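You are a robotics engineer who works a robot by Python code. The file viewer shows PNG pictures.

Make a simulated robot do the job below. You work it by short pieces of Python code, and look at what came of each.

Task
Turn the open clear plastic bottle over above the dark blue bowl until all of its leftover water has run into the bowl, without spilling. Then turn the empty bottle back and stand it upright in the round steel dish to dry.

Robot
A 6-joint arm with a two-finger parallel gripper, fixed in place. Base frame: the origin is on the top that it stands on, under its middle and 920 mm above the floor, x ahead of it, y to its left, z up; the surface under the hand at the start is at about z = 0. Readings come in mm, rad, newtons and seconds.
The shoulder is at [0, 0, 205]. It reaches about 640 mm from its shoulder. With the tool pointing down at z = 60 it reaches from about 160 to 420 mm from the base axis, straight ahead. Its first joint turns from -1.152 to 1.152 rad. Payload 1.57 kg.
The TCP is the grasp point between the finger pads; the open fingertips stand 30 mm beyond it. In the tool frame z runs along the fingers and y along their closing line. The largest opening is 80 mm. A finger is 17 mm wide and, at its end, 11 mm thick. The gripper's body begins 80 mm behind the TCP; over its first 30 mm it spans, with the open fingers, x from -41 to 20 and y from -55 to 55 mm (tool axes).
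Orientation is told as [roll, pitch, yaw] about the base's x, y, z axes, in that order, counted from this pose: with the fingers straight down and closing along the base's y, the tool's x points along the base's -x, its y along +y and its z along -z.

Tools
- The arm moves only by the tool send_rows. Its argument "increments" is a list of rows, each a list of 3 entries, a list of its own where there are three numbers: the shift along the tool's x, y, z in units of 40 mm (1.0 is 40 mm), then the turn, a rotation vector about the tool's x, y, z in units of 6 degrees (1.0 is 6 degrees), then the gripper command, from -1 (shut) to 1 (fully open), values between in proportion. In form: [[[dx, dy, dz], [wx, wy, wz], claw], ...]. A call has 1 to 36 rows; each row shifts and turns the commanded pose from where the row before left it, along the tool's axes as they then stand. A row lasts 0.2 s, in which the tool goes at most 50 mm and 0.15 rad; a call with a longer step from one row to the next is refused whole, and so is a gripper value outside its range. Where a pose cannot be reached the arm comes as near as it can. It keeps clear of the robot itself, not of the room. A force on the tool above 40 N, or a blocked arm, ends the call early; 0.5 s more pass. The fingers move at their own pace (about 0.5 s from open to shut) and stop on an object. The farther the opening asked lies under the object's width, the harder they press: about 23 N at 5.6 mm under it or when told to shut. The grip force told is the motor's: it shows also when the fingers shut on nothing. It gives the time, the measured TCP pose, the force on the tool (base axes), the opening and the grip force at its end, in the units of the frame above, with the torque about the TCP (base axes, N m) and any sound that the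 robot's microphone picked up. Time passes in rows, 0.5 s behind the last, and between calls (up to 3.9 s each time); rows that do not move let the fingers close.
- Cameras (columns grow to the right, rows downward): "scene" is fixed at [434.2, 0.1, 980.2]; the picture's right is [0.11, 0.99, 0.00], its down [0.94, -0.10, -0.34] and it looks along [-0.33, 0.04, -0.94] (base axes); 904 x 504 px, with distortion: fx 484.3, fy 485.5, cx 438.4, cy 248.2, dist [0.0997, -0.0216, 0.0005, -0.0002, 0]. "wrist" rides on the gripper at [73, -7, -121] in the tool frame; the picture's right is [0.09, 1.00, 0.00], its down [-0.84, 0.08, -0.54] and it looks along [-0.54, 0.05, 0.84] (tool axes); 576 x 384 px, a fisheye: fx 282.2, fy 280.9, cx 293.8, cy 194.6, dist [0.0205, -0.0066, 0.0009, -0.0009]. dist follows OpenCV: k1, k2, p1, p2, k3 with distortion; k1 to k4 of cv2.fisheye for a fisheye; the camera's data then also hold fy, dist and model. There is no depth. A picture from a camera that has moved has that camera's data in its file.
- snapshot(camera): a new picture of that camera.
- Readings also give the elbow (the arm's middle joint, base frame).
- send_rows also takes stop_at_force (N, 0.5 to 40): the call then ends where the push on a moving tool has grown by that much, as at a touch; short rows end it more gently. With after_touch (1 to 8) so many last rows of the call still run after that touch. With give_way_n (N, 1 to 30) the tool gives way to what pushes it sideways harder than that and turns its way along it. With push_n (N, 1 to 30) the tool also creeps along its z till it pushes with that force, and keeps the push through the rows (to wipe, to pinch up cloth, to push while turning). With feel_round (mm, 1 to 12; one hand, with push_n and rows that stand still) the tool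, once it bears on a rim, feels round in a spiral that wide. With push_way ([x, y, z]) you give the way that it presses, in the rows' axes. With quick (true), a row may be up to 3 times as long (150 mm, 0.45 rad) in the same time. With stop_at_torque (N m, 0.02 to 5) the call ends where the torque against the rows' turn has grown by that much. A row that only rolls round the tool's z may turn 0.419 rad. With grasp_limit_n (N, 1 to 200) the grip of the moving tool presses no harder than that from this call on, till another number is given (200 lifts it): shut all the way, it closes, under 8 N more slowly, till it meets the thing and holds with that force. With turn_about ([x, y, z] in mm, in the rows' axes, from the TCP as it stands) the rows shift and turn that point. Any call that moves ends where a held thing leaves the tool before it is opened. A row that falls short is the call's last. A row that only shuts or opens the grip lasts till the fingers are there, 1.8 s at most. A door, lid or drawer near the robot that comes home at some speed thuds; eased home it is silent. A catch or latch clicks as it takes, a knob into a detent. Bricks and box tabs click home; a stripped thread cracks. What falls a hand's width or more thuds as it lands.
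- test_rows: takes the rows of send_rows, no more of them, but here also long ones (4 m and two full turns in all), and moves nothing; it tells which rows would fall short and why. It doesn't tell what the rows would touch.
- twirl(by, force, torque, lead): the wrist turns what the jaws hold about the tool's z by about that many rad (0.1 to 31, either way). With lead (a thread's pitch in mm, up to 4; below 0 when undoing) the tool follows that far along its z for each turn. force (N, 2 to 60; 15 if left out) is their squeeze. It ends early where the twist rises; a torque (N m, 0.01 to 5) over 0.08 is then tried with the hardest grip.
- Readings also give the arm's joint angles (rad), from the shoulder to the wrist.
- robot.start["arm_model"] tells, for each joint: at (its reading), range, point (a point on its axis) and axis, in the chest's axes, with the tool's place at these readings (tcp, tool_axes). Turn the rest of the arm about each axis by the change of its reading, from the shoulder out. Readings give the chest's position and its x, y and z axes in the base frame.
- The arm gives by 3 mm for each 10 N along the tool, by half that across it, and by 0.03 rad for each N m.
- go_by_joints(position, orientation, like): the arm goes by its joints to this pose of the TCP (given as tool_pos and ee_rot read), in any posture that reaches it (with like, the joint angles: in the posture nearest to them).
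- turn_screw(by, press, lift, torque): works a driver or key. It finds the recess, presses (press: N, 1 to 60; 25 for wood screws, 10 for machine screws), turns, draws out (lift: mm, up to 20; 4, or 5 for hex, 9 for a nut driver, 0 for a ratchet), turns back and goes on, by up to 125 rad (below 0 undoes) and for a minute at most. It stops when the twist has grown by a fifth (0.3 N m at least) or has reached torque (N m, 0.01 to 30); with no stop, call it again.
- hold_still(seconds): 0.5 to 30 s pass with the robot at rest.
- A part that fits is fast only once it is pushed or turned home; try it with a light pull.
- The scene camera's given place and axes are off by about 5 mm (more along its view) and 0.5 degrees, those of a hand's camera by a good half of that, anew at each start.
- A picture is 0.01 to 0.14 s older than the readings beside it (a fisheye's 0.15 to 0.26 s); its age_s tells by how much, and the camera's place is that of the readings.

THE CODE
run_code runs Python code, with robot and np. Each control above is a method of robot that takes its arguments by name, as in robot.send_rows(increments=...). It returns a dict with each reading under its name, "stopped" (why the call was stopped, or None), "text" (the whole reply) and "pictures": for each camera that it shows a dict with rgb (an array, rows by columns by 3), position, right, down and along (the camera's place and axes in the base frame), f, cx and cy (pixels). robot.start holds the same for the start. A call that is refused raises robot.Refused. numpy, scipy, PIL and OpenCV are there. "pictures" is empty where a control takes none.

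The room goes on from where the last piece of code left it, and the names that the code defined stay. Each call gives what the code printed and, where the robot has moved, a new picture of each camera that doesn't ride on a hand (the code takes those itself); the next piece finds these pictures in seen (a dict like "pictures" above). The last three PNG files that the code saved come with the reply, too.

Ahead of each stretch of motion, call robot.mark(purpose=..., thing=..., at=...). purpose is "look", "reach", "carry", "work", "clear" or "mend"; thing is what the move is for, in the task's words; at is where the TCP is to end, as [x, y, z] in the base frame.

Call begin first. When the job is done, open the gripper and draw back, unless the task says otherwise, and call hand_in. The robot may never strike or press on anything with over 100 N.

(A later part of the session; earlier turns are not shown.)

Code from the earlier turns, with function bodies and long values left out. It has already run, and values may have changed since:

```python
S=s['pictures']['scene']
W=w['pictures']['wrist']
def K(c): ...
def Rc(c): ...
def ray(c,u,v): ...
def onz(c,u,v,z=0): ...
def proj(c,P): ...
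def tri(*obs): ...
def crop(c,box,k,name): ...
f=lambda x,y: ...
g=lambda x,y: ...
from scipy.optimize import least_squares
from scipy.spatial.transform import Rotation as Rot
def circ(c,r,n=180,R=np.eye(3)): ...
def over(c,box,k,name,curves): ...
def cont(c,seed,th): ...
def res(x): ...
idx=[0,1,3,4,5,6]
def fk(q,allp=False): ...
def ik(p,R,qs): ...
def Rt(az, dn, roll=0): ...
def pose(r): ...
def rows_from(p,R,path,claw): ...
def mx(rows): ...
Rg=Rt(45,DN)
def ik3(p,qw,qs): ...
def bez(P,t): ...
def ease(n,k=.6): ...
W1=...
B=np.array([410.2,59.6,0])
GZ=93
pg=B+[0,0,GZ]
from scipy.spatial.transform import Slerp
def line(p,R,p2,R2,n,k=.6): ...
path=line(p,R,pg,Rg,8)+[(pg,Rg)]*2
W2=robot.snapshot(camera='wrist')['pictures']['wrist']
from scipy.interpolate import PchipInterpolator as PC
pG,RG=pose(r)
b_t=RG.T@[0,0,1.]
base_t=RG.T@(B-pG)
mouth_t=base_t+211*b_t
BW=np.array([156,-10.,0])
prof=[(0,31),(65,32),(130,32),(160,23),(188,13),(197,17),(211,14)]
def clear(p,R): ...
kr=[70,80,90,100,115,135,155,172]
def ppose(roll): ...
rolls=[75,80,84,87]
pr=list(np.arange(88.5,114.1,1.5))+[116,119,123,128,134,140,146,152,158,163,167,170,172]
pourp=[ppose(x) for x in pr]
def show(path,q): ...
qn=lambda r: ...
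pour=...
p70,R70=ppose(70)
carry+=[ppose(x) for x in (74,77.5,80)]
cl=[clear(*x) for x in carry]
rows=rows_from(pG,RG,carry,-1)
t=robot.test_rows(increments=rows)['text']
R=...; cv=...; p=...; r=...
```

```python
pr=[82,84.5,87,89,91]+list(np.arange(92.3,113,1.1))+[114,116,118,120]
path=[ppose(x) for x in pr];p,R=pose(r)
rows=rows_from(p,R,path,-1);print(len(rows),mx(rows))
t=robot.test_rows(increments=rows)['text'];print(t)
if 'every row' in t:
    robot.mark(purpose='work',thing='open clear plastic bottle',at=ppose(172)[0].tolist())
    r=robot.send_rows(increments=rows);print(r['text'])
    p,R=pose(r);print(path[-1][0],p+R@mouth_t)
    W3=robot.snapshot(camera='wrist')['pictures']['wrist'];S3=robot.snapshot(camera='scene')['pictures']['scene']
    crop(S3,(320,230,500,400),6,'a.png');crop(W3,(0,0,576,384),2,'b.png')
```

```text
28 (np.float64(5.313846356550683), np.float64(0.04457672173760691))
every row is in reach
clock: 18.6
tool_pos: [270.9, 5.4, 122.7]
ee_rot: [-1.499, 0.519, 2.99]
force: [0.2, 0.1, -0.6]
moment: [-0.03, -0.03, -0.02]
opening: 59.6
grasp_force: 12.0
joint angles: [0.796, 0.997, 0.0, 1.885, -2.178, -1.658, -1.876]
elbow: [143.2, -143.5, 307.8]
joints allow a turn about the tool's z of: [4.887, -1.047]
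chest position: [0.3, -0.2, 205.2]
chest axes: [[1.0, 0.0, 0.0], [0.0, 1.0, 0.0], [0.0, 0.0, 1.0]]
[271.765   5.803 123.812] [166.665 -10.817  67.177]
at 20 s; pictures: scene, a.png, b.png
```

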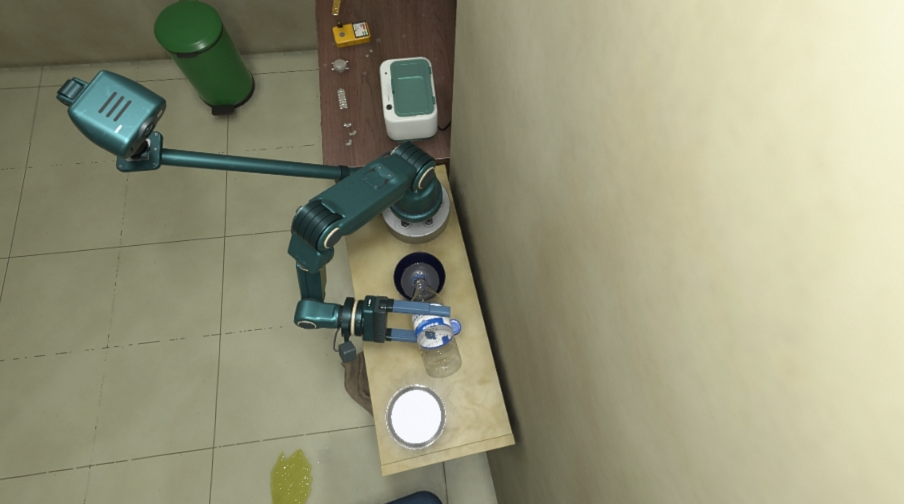

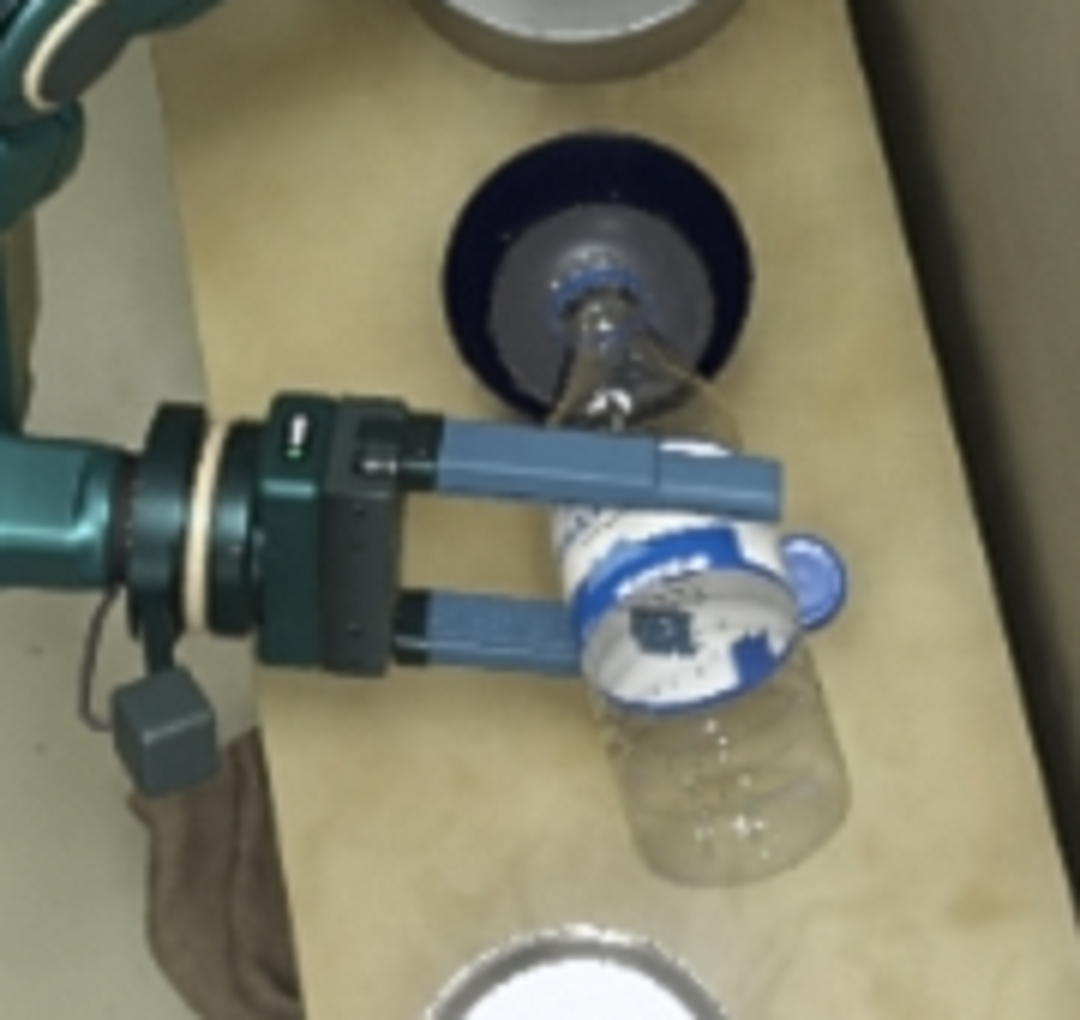

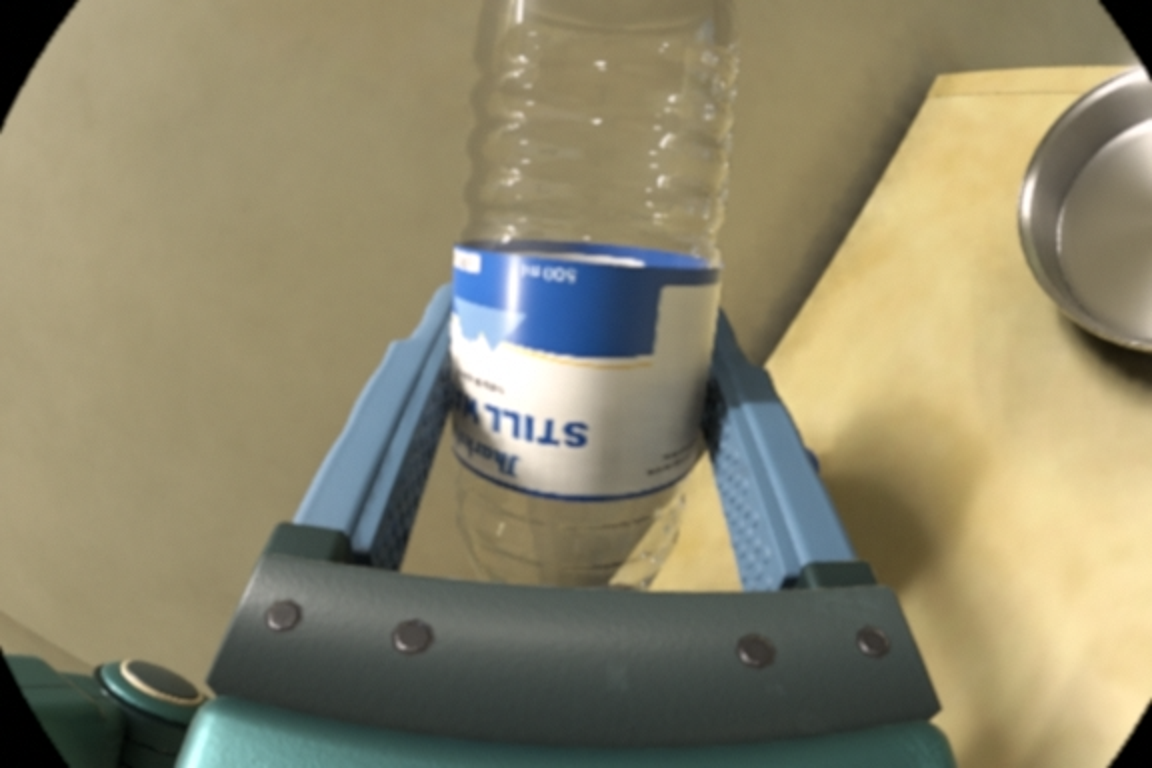

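```python
pr=[123,128,134,140,146,152,158,163,167,170,172]+[172]*10
path=[ppose(x) for x in pr];p,R=pose(r)
rows=rows_from(p,R,path,-1);print(len(rows),mx(rows))
t=robot.test_rows(increments=rows)['text'];print(t)
if 'every row' in t:
    robot.mark(purpose='work',thing='open clear plastic bottle',at=ppose(172)[0].tolist())
    r=robot.send_rows(increments=rows);print(r['text'])
    p,R=pose(r);print(path[-1][0],p+R@mouth_t,np.degrees(np.arccos((R@b_t)[2])))
    W4=robot.snapshot(camera='wrist')['pictures']['wrist'];S4=robot.snapshot(camera='scene')['pictures']['scene']
    crop(S4,(320,200,500,370),6,'a.png');crop(W4,(0,0,576,384),2,'b.png')
```

```text
21 (np.float64(14.372429576470942), np.float64(0.11101418866177404))
every row is in reach
clock: 25.1
tool_pos: [169.4, 16.0, 180.8]
ee_rot: [-1.996, 1.418, 2.79]
force: [0.3, 0.4, -0.8]
mean force: [-0.01, 0.04, -0.37]
moment: [-0.04, -0.03, -0.01]
opening: 59.6
grasp_force: 13.2
joint angles: [0.942, 0.806, 0.0, 2.11, -2.564, -1.824, -2.88]
elbow: [105.9, -145.4, 344.5]
joints allow a turn about the tool's z of: [5.76, 0.0]
chest position: [0.3, -0.2, 205.2]
chest axes: [[1.0, 0.0, 0.0], [0.0, 1.0, 0.0], [0.0, 0.0, 1.0]]
[169.697  14.807 180.791] [155.773  -9.604  65.174] 166.24379087266217
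at 25 s; pictures: scene, a.png, b.png
```

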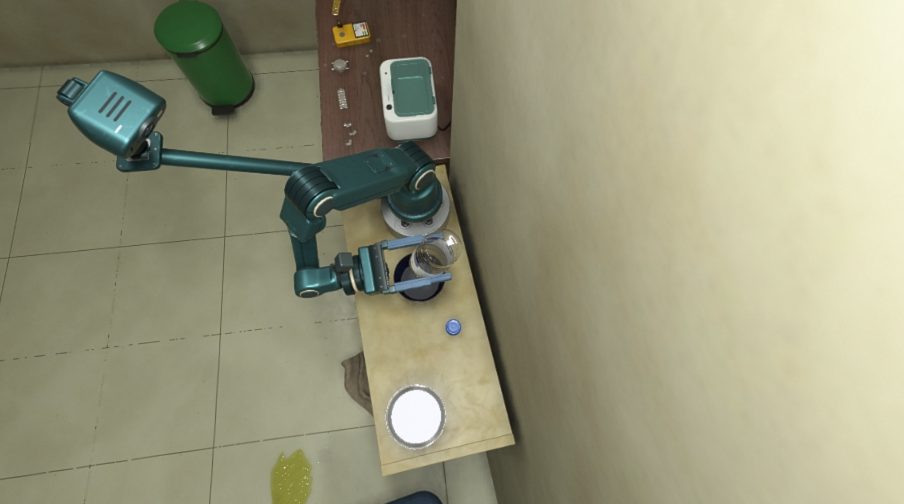

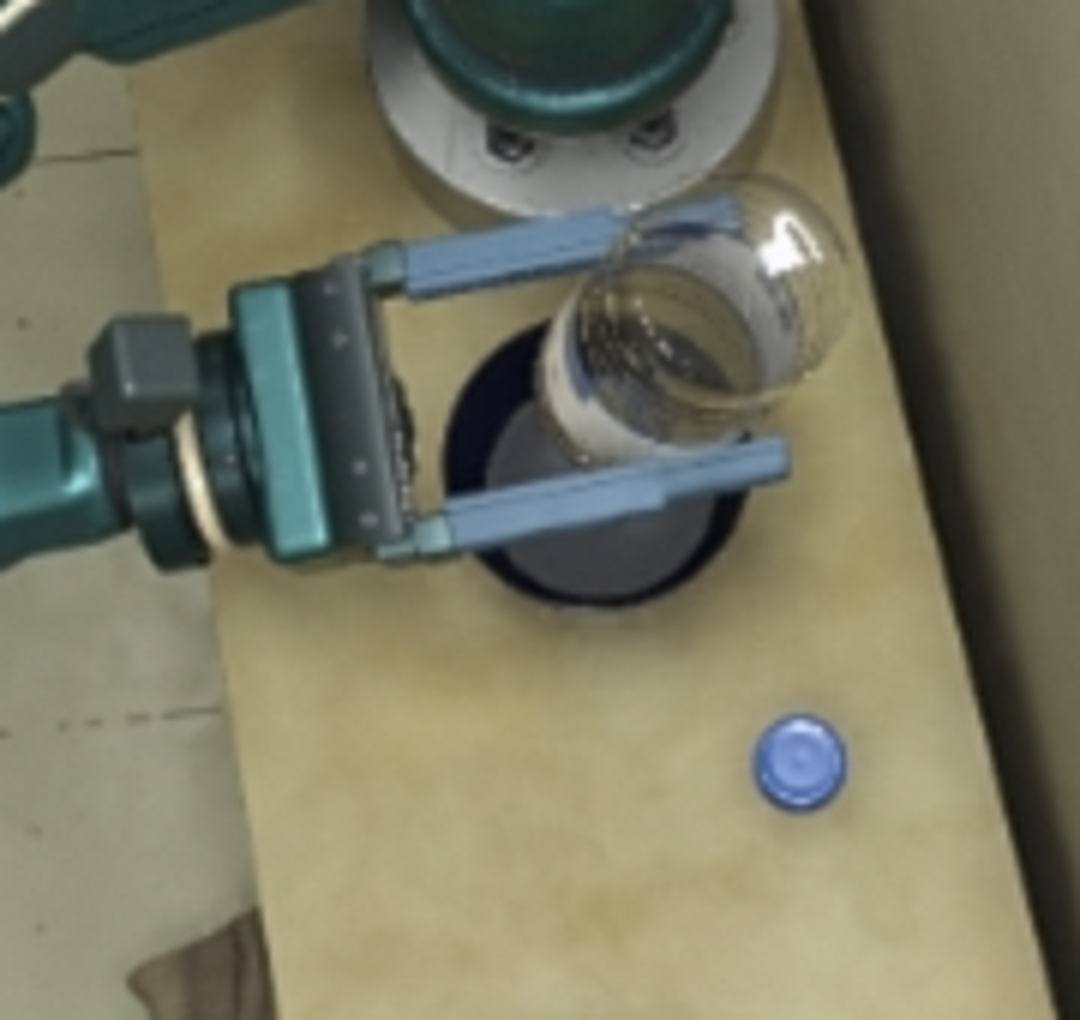

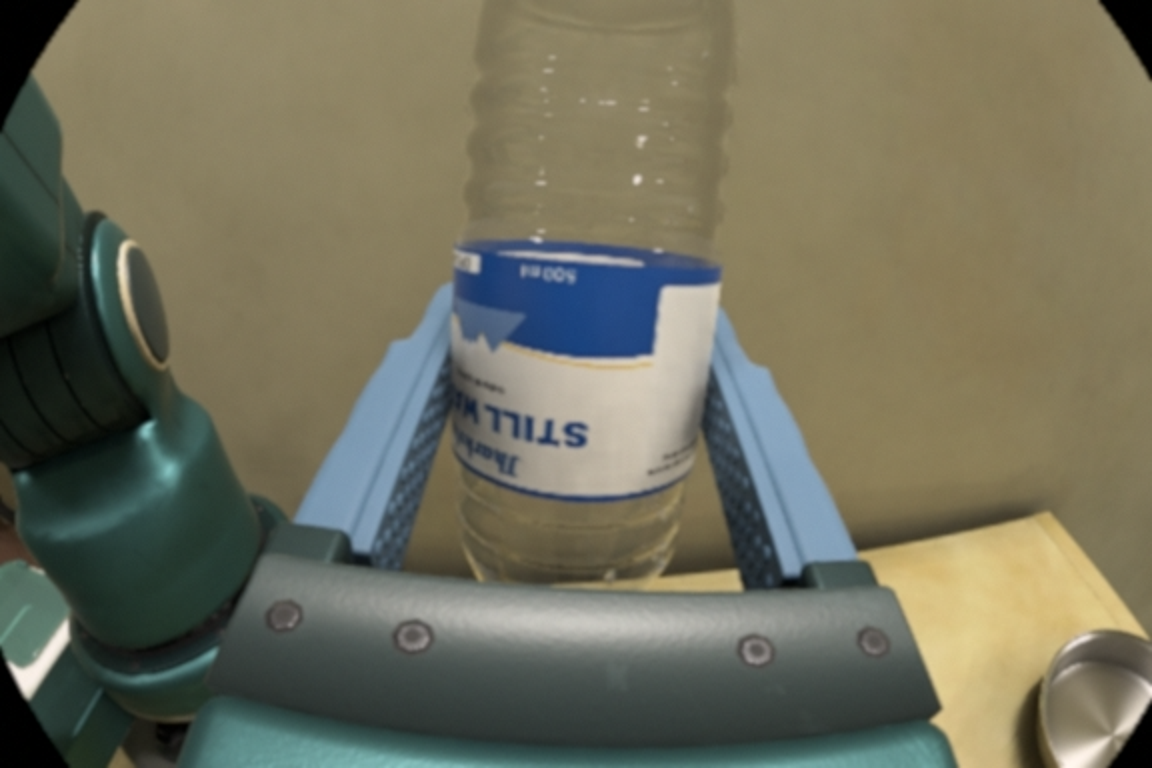

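```python
h=lambda x,y:(375+(x+.5)/10-.5,370+(y+.5)/10-.5)
obs=[(W3,[g(*x) for x in[(1019,210),(1038,150),(1080,101),(1130,71),(1028,260),(1060,307),(1110,340)]]),
(W1,[g(*x) for x in[(153,33),(200,66),(260,77),(340,82),(420,80),(490,72),(533,40)]]),
(S,[h(*x) for x in[(102,480),(712,460),(410,140),(395,798),(195,235),(625,690)]])]
def res(x):
    o=[]
    for c,pp in obs:
        C=proj(c,circ(x[:3],x[3],3000));o+=[np.linalg.norm(C-np.array(a),axis=1).min() for a in pp]
    return o
rr=least_squares(res,[416,-42,28,55],diff_step=1e-3);print(rr.x,np.round(rr.fun,1))
D=np.r_[rr.x[:2],0]
Rp=Rot.from_euler('z',3,degrees=True).as_matrix()@RG
pP=D+[0,0,2]-Rp@base_t;print(pP)
# way back: mouth stays over the bowl until past level
def bp(roll,az,dn,m):
    R=Rt(az,dn,-roll);return np.r_[np.array(m)-R@mouth_t,az,dn,roll]
keys=np.array([bp(172,94,-4,[156,-10,65]),bp(150,88,-1,[158,-10,70]),bp(120,79,3,[165,-10,90]),bp(90,72,6,[178,-12,140]),[350,-28,152,63,10,55],[402,-40,148,52,14,15],[*(pP+[0,0,42]),48,15,0],[*(pP+[0,0,10]),48,15,0]])
kt=[0,4,8.5,13,18.5,25,29,33]
sp=PC(kt,keys);corr=Rot.from_matrix(Rt(48,15).T@Rp).as_rotvec();print(corr)
back=[(sp(i)[:3],Rt(sp(i)[3],sp(i)[4],-sp(i)[5])@Rot.from_rotvec(corr*min(i/29,1)).as_matrix()) for i in [.5]+list(np.linspace(1.3,33,33))]
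show(back,qn(r));p,R=pose(r);rows=rows_from(p,R,back,-1);print(len(rows),mx(rows));print(robot.test_rows(increments=rows)['text'])
```

```text
[421.127 -37.163  29.249  55.693] [0.9 1.9 2.6 3.5 1.  1.8 1.2 0.  1.3 1.  1.2 2.1 2.2 0.9 2.3 1.9 2.8 2.8
 3.6 3.7]
[421.984 -36.595  93.796]
[-0.005 -0.     0.002]
[175.  16. 180.] tilt 165 m [157. -10.  65.] [ 0.93  0.81  2.1  -2.54 -1.83 -2.83] 0.0 {'bz': 61, 'gz': 125, 'bowl': 42, 'dish': 165, 'wall': 41}
[185.  17. 178.] tilt 161 m [157. -10.  66.] [ 0.91  0.82  2.09 -2.5  -1.82 -2.74] 0.0 {'bz': 61, 'gz': 120, 'bowl': 41, 'dish': 160, 'wall': 40}
[196.  18. 176.] tilt 157 m [158. -10.  67.] [ 0.89  0.82  2.07 -2.45 -1.81 -2.63] 0.0 {'bz': 61, 'gz': 115, 'bowl': 41, 'dish': 153, 'wall': 41}
[208.  18. 173.] tilt 151 m [158. -10.  68.] [ 0.87  0.83  2.05 -2.4  -1.79 -2.52] 0.0 {'bz': 62, 'gz': 109, 'bowl': 40, 'dish': 147, 'wall': 42}
[219.  18. 169.] tilt 146 m [158. -10.  71.] [ 0.85  0.84  2.04 -2.36 -1.77 -2.4 ] 0.0 {'bz': 63, 'gz': 104, 'bowl': 40, 'dish': 142, 'wall': 45}
[232.  17. 164.] tilt 140 m [159. -10.  73.] [ 0.83  0.85  2.01 -2.31 -1.76 -2.28] 0.0 {'bz': 64, 'gz': 98, 'bowl': 40, 'dish': 137, 'wall': 50}
[244.  14. 158.] tilt 133 m [161. -10.  76.] [ 0.82  0.88  1.98 -2.26 -1.73 -2.15] 0.0 {'bz': 66, 'gz': 91, 'bowl': 40, 'dish': 130, 'wall': 57}
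[257.  10. 152.] tilt 126 m [163. -10.  81.] [ 0.81  0.9   1.95 -2.22 -1.71 -2.01] 0.0 {'bz': 70, 'gz': 85, 'bowl': 40, 'dish': 119, 'wall': 65}
[267.   6. 147.] tilt 120 m [165. -10.  88.] [ 0.81  0.91  1.93 -2.18 -1.7  -1.88] 0.0 {'bz': 76, 'gz': 82, 'bowl': 44, 'dish': 111, 'wall': 70}
[274.   2. 144.] tilt 113 m [166. -10.  97.] [ 0.81  0.92  1.92 -2.16 -1.68 -1.75] 0.0 {'bz': 84, 'gz': 81, 'bowl': 49, 'dish': 107, 'wall': 75}
[280.  -3. 141.] tilt 107 m [167. -11. 107.] [ 0.81  0.93  1.9  -2.14 -1.67 -1.62] 0.0 {'bz': 94, 'gz': 81, 'bowl': 56, 'dish': 103, 'wall': 82}
[286.  -9. 139.] tilt 100 m [169. -12. 118.] [ 0.82  0.93  1.88 -2.12 -1.66 -1.5 ] 0.0 {'bz': 101, 'gz': 83, 'bowl': 62, 'dish': 92, 'wall': 90}
[292. -14. 138.] tilt 94 m [173. -13. 130.] [ 0.82  0.94  1.86 -2.1  -1.65 -1.37] 0.0 {'bz': 103, 'gz': 86, 'bowl': 68, 'dish': 83, 'wall': 94}
[298. -18. 137.] tilt 87 m [180. -12. 143.] [ 0.82  0.93  1.85 -2.08 -1.64 -1.24] 0.0 {'bz': 102, 'gz': 90, 'bowl': 73, 'dish': 75, 'wall': 98}
[307. -20. 139.] tilt 81 m [190. -10. 158.] [ 0.81  0.92  1.84 -2.05 -1.62 -1.1 ] 0.0 {'bz': 94, 'gz': 91, 'bowl': 78, 'dish': 69, 'wall': 100}
[317. -22. 142.] tilt 75 m [203.  -7. 174.] [ 0.8   0.91  1.83 -2.01 -1.61 -0.96] 0.0 {'bz': 88, 'gz': 94, 'bowl': 86, 'dish': 67, 'wall': 100}
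[327. -24. 146.] tilt 68 m [218.  -5. 190.] [ 0.78  0.9   1.82 -1.97 -1.59 -0.82] 0.0 {'bz': 84, 'gz': 99, 'bowl': 95, 'dish': 65, 'wall': 100}
[337. -26. 150.] tilt 62 m [234.  -4. 205.] [ 0.76  0.88  1.8  -1.94 -1.57 -0.68] 0.0 {'bz': 79, 'gz': 104, 'bowl': 106, 'dish': 64, 'wall': 100}
[347. -27. 152.] tilt 56 m [251.  -3. 218.] [ 0.75  0.88  1.79 -1.9  -1.55 -0.54] 0.0 {'bz': 75, 'gz': 109, 'bowl': 116, 'dish': 60, 'wall': 101}
[356. -29. 152.] tilt 50 m [268.  -3. 229.] [ 0.73  0.87  1.78 -1.87 -1.52 -0.41] 0.0 {'bz': 69, 'gz': 104, 'bowl': 124, 'dish': 54, 'wall': 103}
[364. -32. 152.] tilt 43 m [287.  -5. 238.] [ 0.72  0.87  1.77 -1.84 -1.49 -0.28] 0.0 {'bz': 64, 'gz': 98, 'bowl': 134, 'dish': 48, 'wall': 107}
[373. -34. 151.] tilt 37 m [306.  -8. 246.] [ 0.71  0.87  1.76 -1.81 -1.47 -0.15] 0.0 {'bz': 59, 'gz': 94, 'bowl': 136, 'dish': 43, 'wall': 112}
[381. -36. 151.] tilt 31 m [326. -11. 253.] [ 0.69  0.87  1.75 -1.78 -1.44 -0.02] 0.0 {'bz': 56, 'gz': 90, 'bowl': 138, 'dish': 39, 'wall': 118}
[389. -38. 150.] tilt 25 m [344. -16. 258.] [ 0.68  0.87  1.74 -1.75 -1.41  0.1 ] 0.0 {'bz': 53, 'gz': 88, 'bowl': 142, 'dish': 36, 'wall': 120}
[396. -40. 149.] tilt 19 m [362. -21. 262.] [ 0.67  0.87  1.74 -1.72 -1.38  0.21] 0.0 {'bz': 52, 'gz': 86, 'bowl': 145, 'dish': 35, 'wall': 120}
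[402. -40. 148.] tilt 14 m [377. -25. 263.] [ 0.65  0.87  1.73 -1.69 -1.36  0.3 ] 0.0 {'bz': 51, 'gz': 85, 'bowl': 148, 'dish': 34, 'wall': 120}
[409. -39. 146.] tilt 9 m [392. -29. 264.] [ 0.63  0.87  1.73 -1.66 -1.33  0.39] 0.0 {'bz': 50, 'gz': 83, 'bowl': 152, 'dish': 34, 'wall': 119}
[415. -38. 143.] tilt 5 m [406. -33. 262.] [ 0.61  0.88  1.73 -1.63 -1.3   0.47] 0.0 {'bz': 49, 'gz': 81, 'bowl': 155, 'dish': 32, 'wall': 117}
[420. -37. 140.] tilt 1 m [417. -36. 259.] [ 0.6   0.89  1.73 -1.6  -1.28  0.52] 0.0 {'bz': 47, 'gz': 79, 'bowl': 156, 'dish': 27, 'wall': 116}
[422. -37. 136.] tilt 0 m [421. -37. 255.] [ 0.59  0.9   1.73 -1.58 -1.28  0.54] 0.0 {'bz': 44, 'gz': 75, 'bowl': 153, 'dish': 23, 'wall': 115}
[422. -37. 130.] tilt 0 m [421. -37. 249.] [ 0.59  0.92  1.73 -1.58 -1.28  0.52] 0.0 {'bz': 38, 'gz': 70, 'bowl': 152, 'dish': 20, 'wall': 115}
[422. -37. 123.] tilt 0 m [421. -37. 242.] [ 0.59  0.94  1.72 -1.57 -1.28  0.5 ] 0.0 {'bz': 31, 'gz': 62, 'bowl': 148, 'dish': 17, 'wall': 115}
[422. -37. 114.] tilt 0 m [421. -37. 233.] [ 0.59  0.97  1.72 -1.57 -1.28  0.48] 0.0 {'bz': 22, 'gz': 53, 'bowl': 144, 'dish': 17, 'wall': 115}
[422. -37. 104.] tilt 0 m [421. -37. 223.] [ 0.59  1.    1.71 -1.56 -1.28  0.45] 0.0 {'bz': 12, 'gz': 43, 'bowl': 139, 'dish': 17, 'wall': 115}
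34 (np.float64(14.535218231691047), np.float64(0.12628661429191926))
every row is in reach
at 25 s; pictures: scene
```

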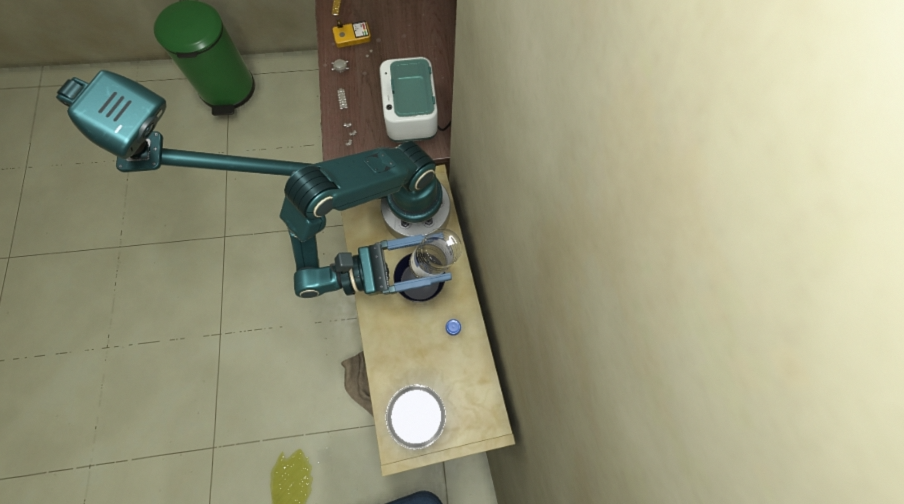

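```python
D=np.array([418,-40,0.]);pP=D-Rp@base_t
keys[-3,0]=399;keys[-2,:3]=pP+[0,0,45];keys[-1,:3]=pP+[0,0,16]
sp=PC(kt,keys)
back=[(sp(i)[:3],Rt(sp(i)[3],sp(i)[4],-sp(i)[5])@Rot.from_rotvec(corr*min(i/29,1)).as_matrix()) for i in [.5]+list(np.linspace(1.3,33,33))]
p,R=pose(r);rows=rows_from(p,R,back,-1);t=robot.test_rows(increments=rows)['text'];print(t,mx(rows))
if 'every row' in t:
    robot.mark(purpose='carry',thing='empty bottle to the round steel dish',at=(pP+[0,0,3]).tolist())
    r=robot.send_rows(increments=rows);print(r['text'])
    p,R=pose(r);print('base',p+R@base_t,'axis',R@b_t)
    W5=robot.snapshot(camera='wrist')['pictures']['wrist'];S5=robot.snapshot(camera='scene')['pictures']['scene']
    crop(S5,(320,230,520,470),5,'a.png');crop(W5,(0,0,576,384),2,'b.png')
```

```text
every row is in reach (np.float64(14.535218231691047), np.float64(0.12628661429191926))
clock: 32.4
tool_pos: [419.7, -38.7, 108.7]
ee_rot: [0.003, -1.317, 0.841]
force: [-0.1, -0.6, -0.8]
moment: [-0.02, 0.0, -0.02]
opening: 59.6
grasp_force: 12.7
joint angles: [0.6, 0.986, 0.0, 1.721, -1.566, -1.286, 0.452]
elbow: [168.1, -110.1, 310.1]
joints allow a turn about the tool's z of: [2.443, -3.316]
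chest position: [0.3, -0.2, 205.2]
chest axes: [[1.0, 0.0, 0.0], [0.0, 1.0, 0.0], [0.0, 0.0, 1.0]]
base [419.474 -38.85   16.899] axis [-0.007 -0.005  1.   ]
at 32 s; pictures: scene, a.png, b.png
```

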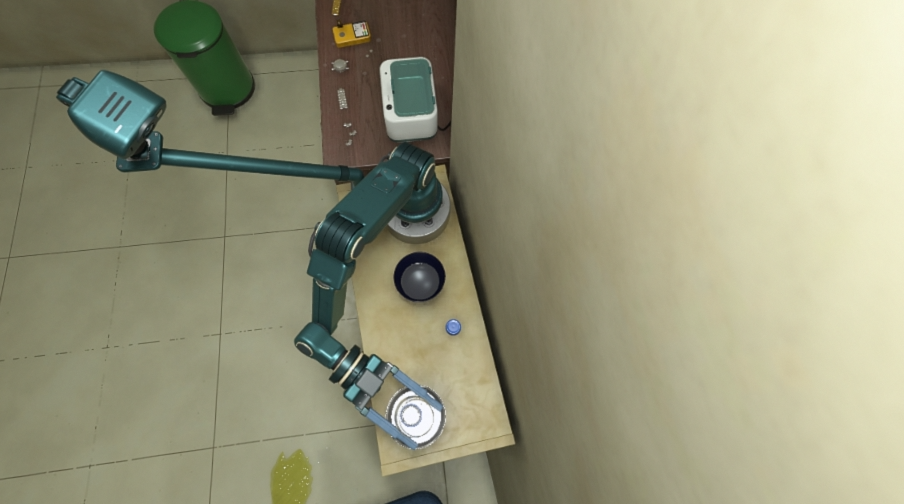

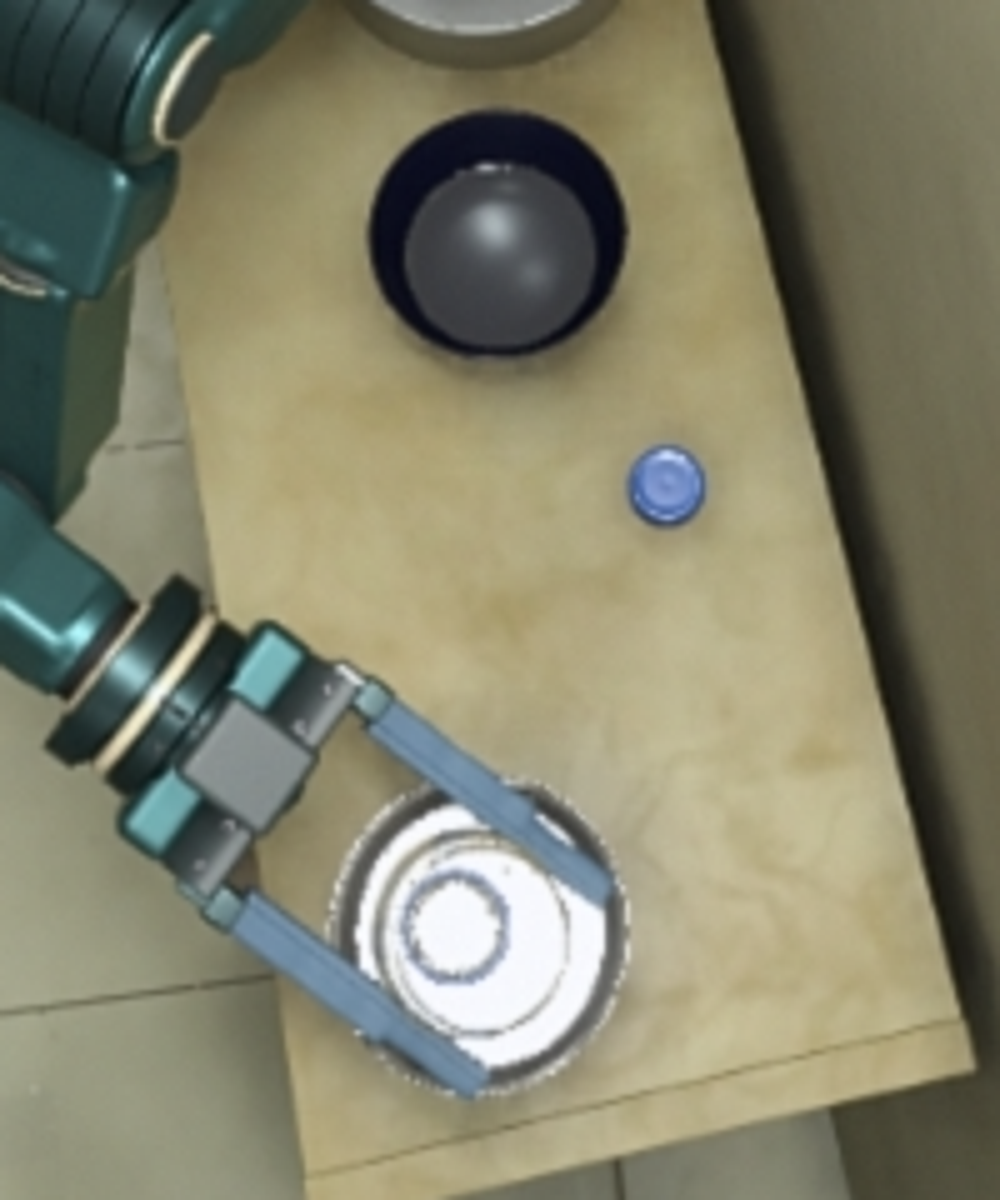

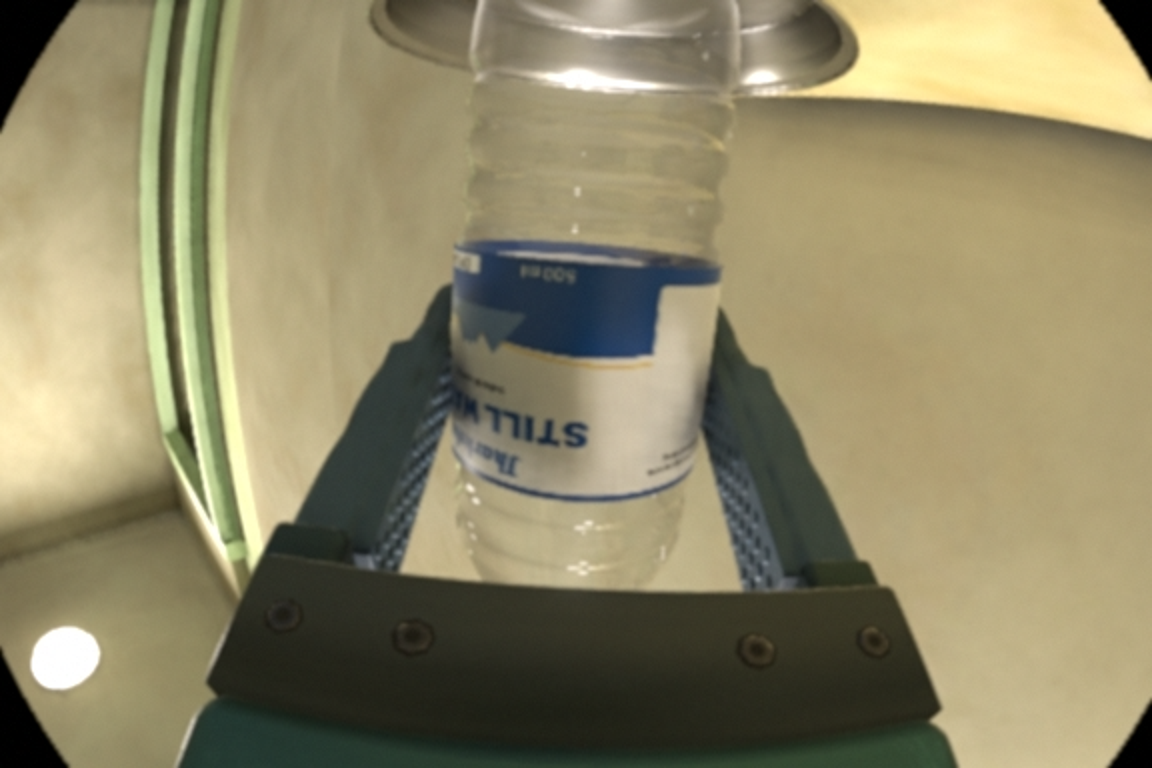

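```python
p,R=pose(r)
dz=np.cumsum([3,3,2,1.5,1.5,1.5,1.2,1.2,1.2,1.2,1.2])
sl=Slerp([0,1],Rot.from_matrix([R,Rp]))
path=[(p+[0,0,-d],sl(min(d/8,1)).as_matrix()) for d in dz]
robot.mark(purpose='carry',thing='empty bottle to the round steel dish',at=(pP+[0,0,3]).tolist())
r=robot.send_rows(increments=rows_from(p,R,path,-1),stop_at_force=2.0);print(r['text'])
p,R=pose(r);print('base',p+R@base_t,'axis',R@b_t)
crop(robot.snapshot(camera='wrist')['pictures']['wrist'],(0,0,576,384),2,'b.png')
```

```text
clock: 33.5
tool_pos: [419.1, -38.4, 105.9]
ee_rot: [0.007, -1.313, 0.835]
force: [-0.1, -0.5, 1.0]
moment: [-0.01, 0.0, -0.03]
opening: 59.6
grasp_force: 12.7
joint angles: [0.6, 0.993, 0.0, 1.717, -1.566, -1.286, 0.449]
elbow: [165.4, -116.5, 310.7]
joints allow a turn about the tool's z of: [2.443, -3.316]
chest position: [0.3, -0.2, 205.2]
chest axes: [[1.0, 0.0, 0.0], [0.0, 1.0, 0.0], [0.0, 0.0, 1.0]]
stopped in row 3: the force on the tool changed by as much as was asked; the commanded pose now lies on the row's line, as far along as the tool got
base [418.559 -38.76   14.1  ] axis [-0.003 -0.002  1.   ]
at 34 s; pictures: scene, b.png
```

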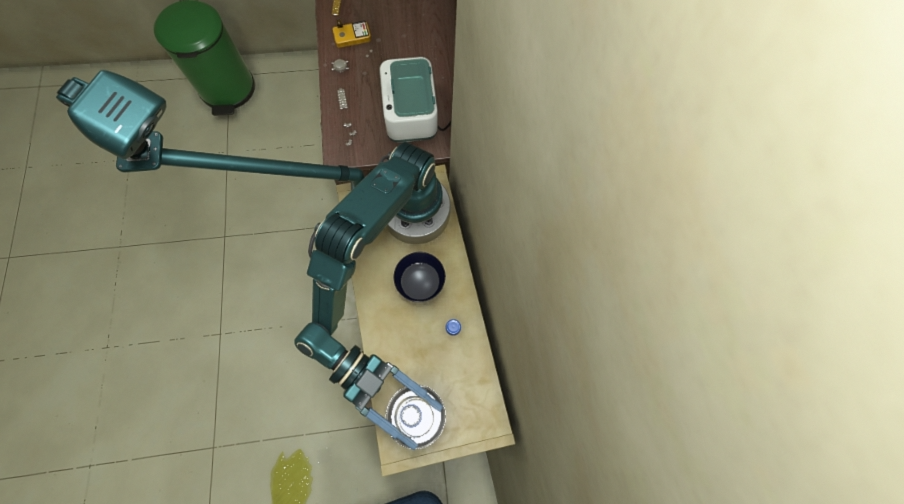

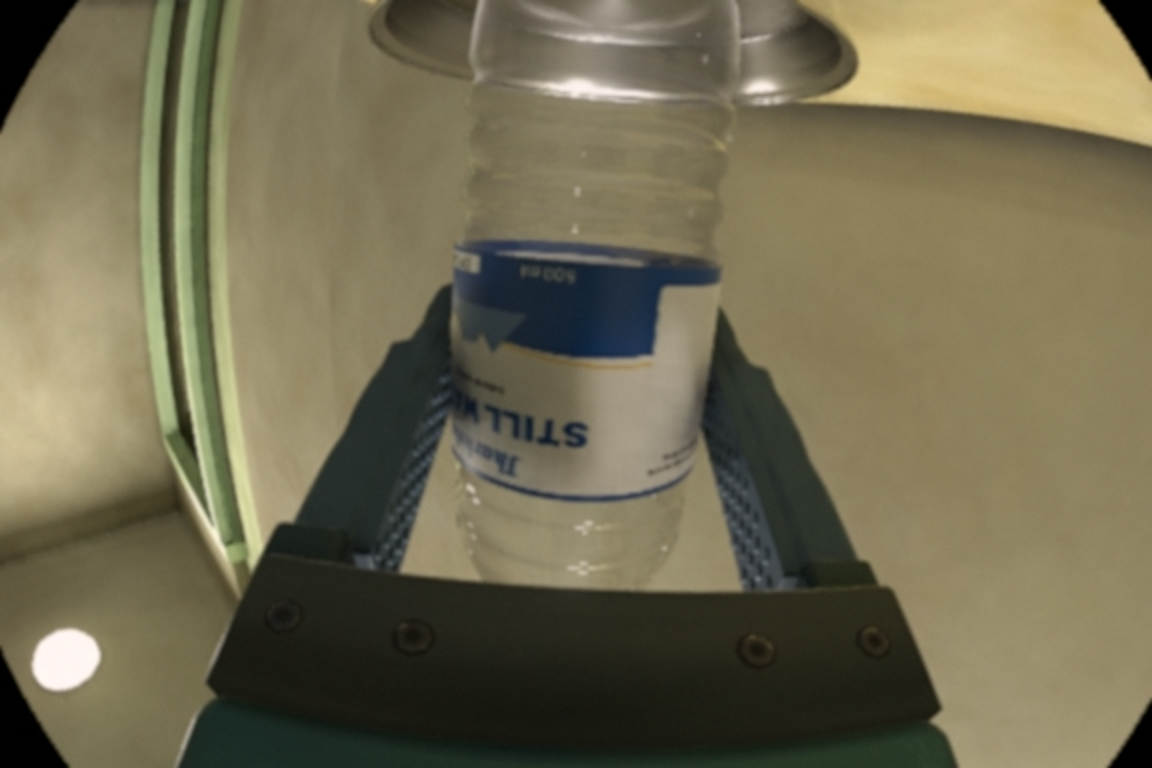

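```python
r=robot.hold_still(seconds=0.8);print(r['text'])
over(W3,(490,20,576,190),7,'a.png',[circ([421,-37,29],55.7),circ([421,-37,14],46),circ([421,-37,3],46)])
over(W,(240,150,330,235),10,'b.png',[circ([419,-40,29],55.7),circ([419,-40,14],46),circ([419,-40,3],46)])
```

```text
clock: 34.3
tool_pos: [418.8, -40.3, 105.7]
ee_rot: [0.033, -1.308, 0.812]
force: [0.1, -0.2, -0.3]
mean force: [0.14, 0.36, 0.15]
moment: [-0.02, -0.02, -0.01]
opening: 59.6
grasp_force: 12.7
joint angles: [0.604, 0.991, 0.0, 1.71, -1.574, -1.283, 0.464]
elbow: [165.4, -116.5, 310.7]
chest position: [0.3, -0.2, 205.2]
chest axes: [[1.0, 0.0, 0.0], [0.0, 1.0, 0.0], [0.0, 0.0, 1.0]]
at 34 s; pictures: scene, a.png, b.png
```

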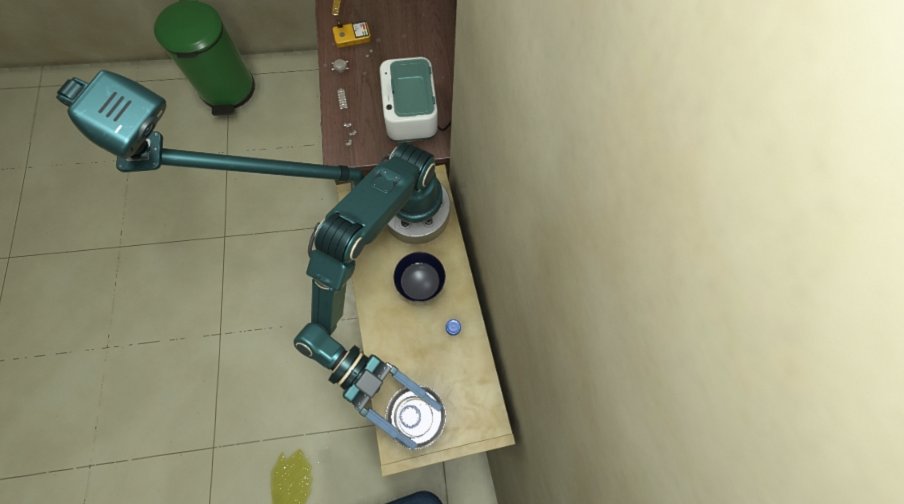

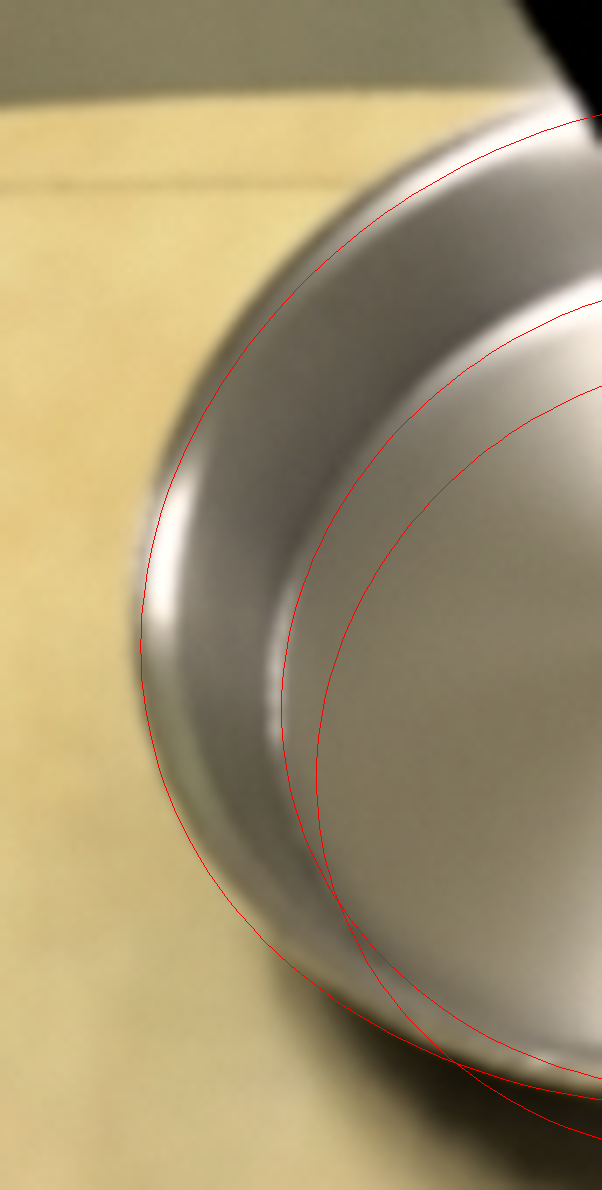

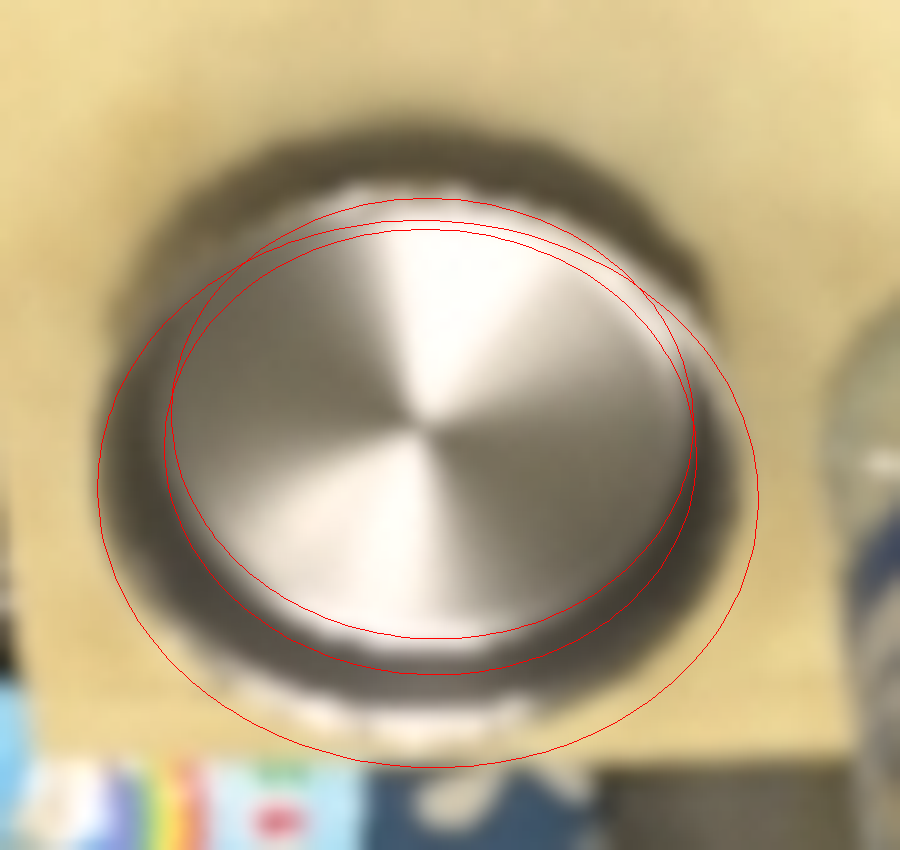

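```python
p,R=pose(r)
path=[(p+[0,0,-d],R) for d in np.arange(1,13)*0.9]
r=robot.send_rows(increments=rows_from(p,R,path,-1),stop_at_force=3.0);print(r['text'])
p,R=pose(r);print('base',p+R@base_t,'axis',R@b_t)
crop(robot.snapshot(camera='wrist')['pictures']['wrist'],(0,0,576,384),2,'b.png')
```

```text
clock: 35.4
tool_pos: [418.8, -38.0, 107.0]
ee_rot: [0.019, -1.307, 0.824]
force: [-0.2, -0.6, 1.3]
moment: [-0.01, 0.0, 0.02]
opening: 59.6
grasp_force: 13.4
joint angles: [0.6, 0.99, 0.0, 1.714, -1.571, -1.281, 0.459]
elbow: [166.7, -115.1, 311.8]
joints allow a turn about the tool's z of: [2.443, -3.316]
chest position: [0.3, -0.2, 205.2]
chest axes: [[1.0, 0.0, 0.0], [0.0, 1.0, 0.0], [0.0, 0.0, 1.0]]
stopped in row 3: the force on the tool changed by as much as was asked; the commanded pose now lies on the row's line, as far along as the tool got
base [417.678 -38.574  15.207] axis [0.003 0.    1.   ]
at 35 s; pictures: scene, b.png
```

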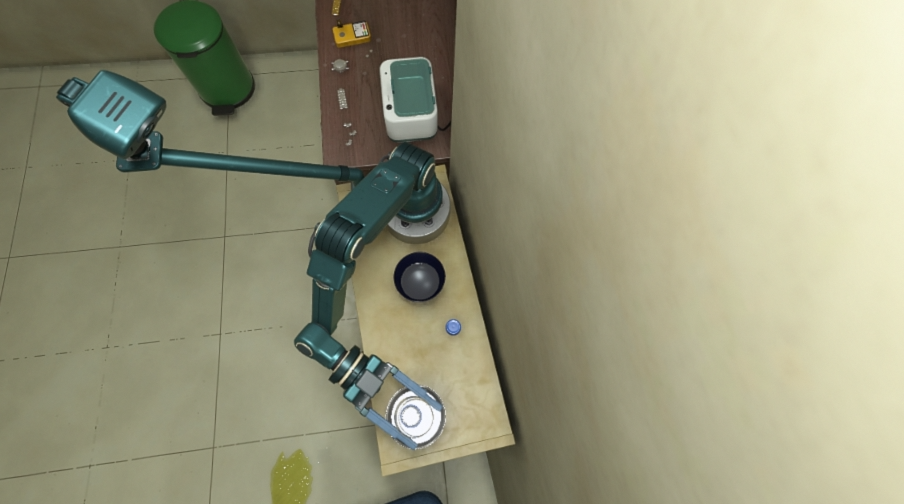

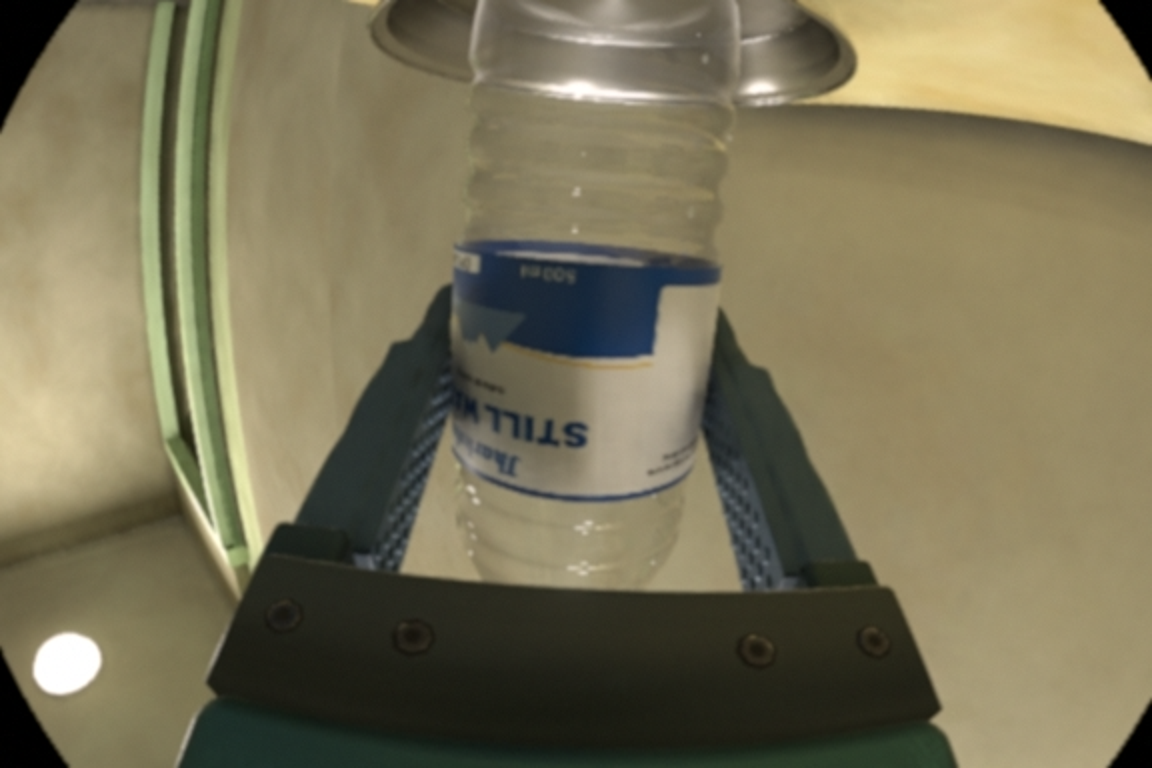

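```python
p,R=pose(r);pe=p-125*R[:,2]+[0,0,15]
path=[(p,R)]*4+line(p,R,pe,R,9,.8)
rows=rows_from(p,R,path,[1]*13);t=robot.test_rows(increments=rows)['text'];print(t)
if 'every row' in t:
    robot.mark(purpose='clear',thing='empty bottle',at=pe.tolist())
    r=robot.send_rows(increments=rows);print(r['text'])
    W6=robot.snapshot(camera='wrist')['pictures']['wrist'];S6=robot.snapshot(camera='scene')['pictures']['scene']
    crop(S6,(300,230,520,480),5,'a.png');crop(W6,(0,0,576,384),2,'b.png')
```

```text
every row is in reach
clock: 38.7
tool_pos: [339.3, -128.9, 154.3]
ee_rot: [0.016, -1.31, 0.826]
force: [0.8, 0.2, -0.3]
moment: [-0.01, 0.05, -0.01]
opening: 79.8
grasp_force: 0.1
joint angles: [0.993, 0.864, 0.0, 1.679, -1.936, -1.499, 0.581]
elbow: [102.5, -158.0, 336.2]
joints allow a turn about the tool's z of: [2.443, -3.491]
chest position: [0.3, -0.2, 205.2]
chest axes: [[1.0, 0.0, 0.0], [0.0, 1.0, 0.0], [0.0, 0.0, 1.0]]
at 39 s; pictures: scene, a.png, b.png
```

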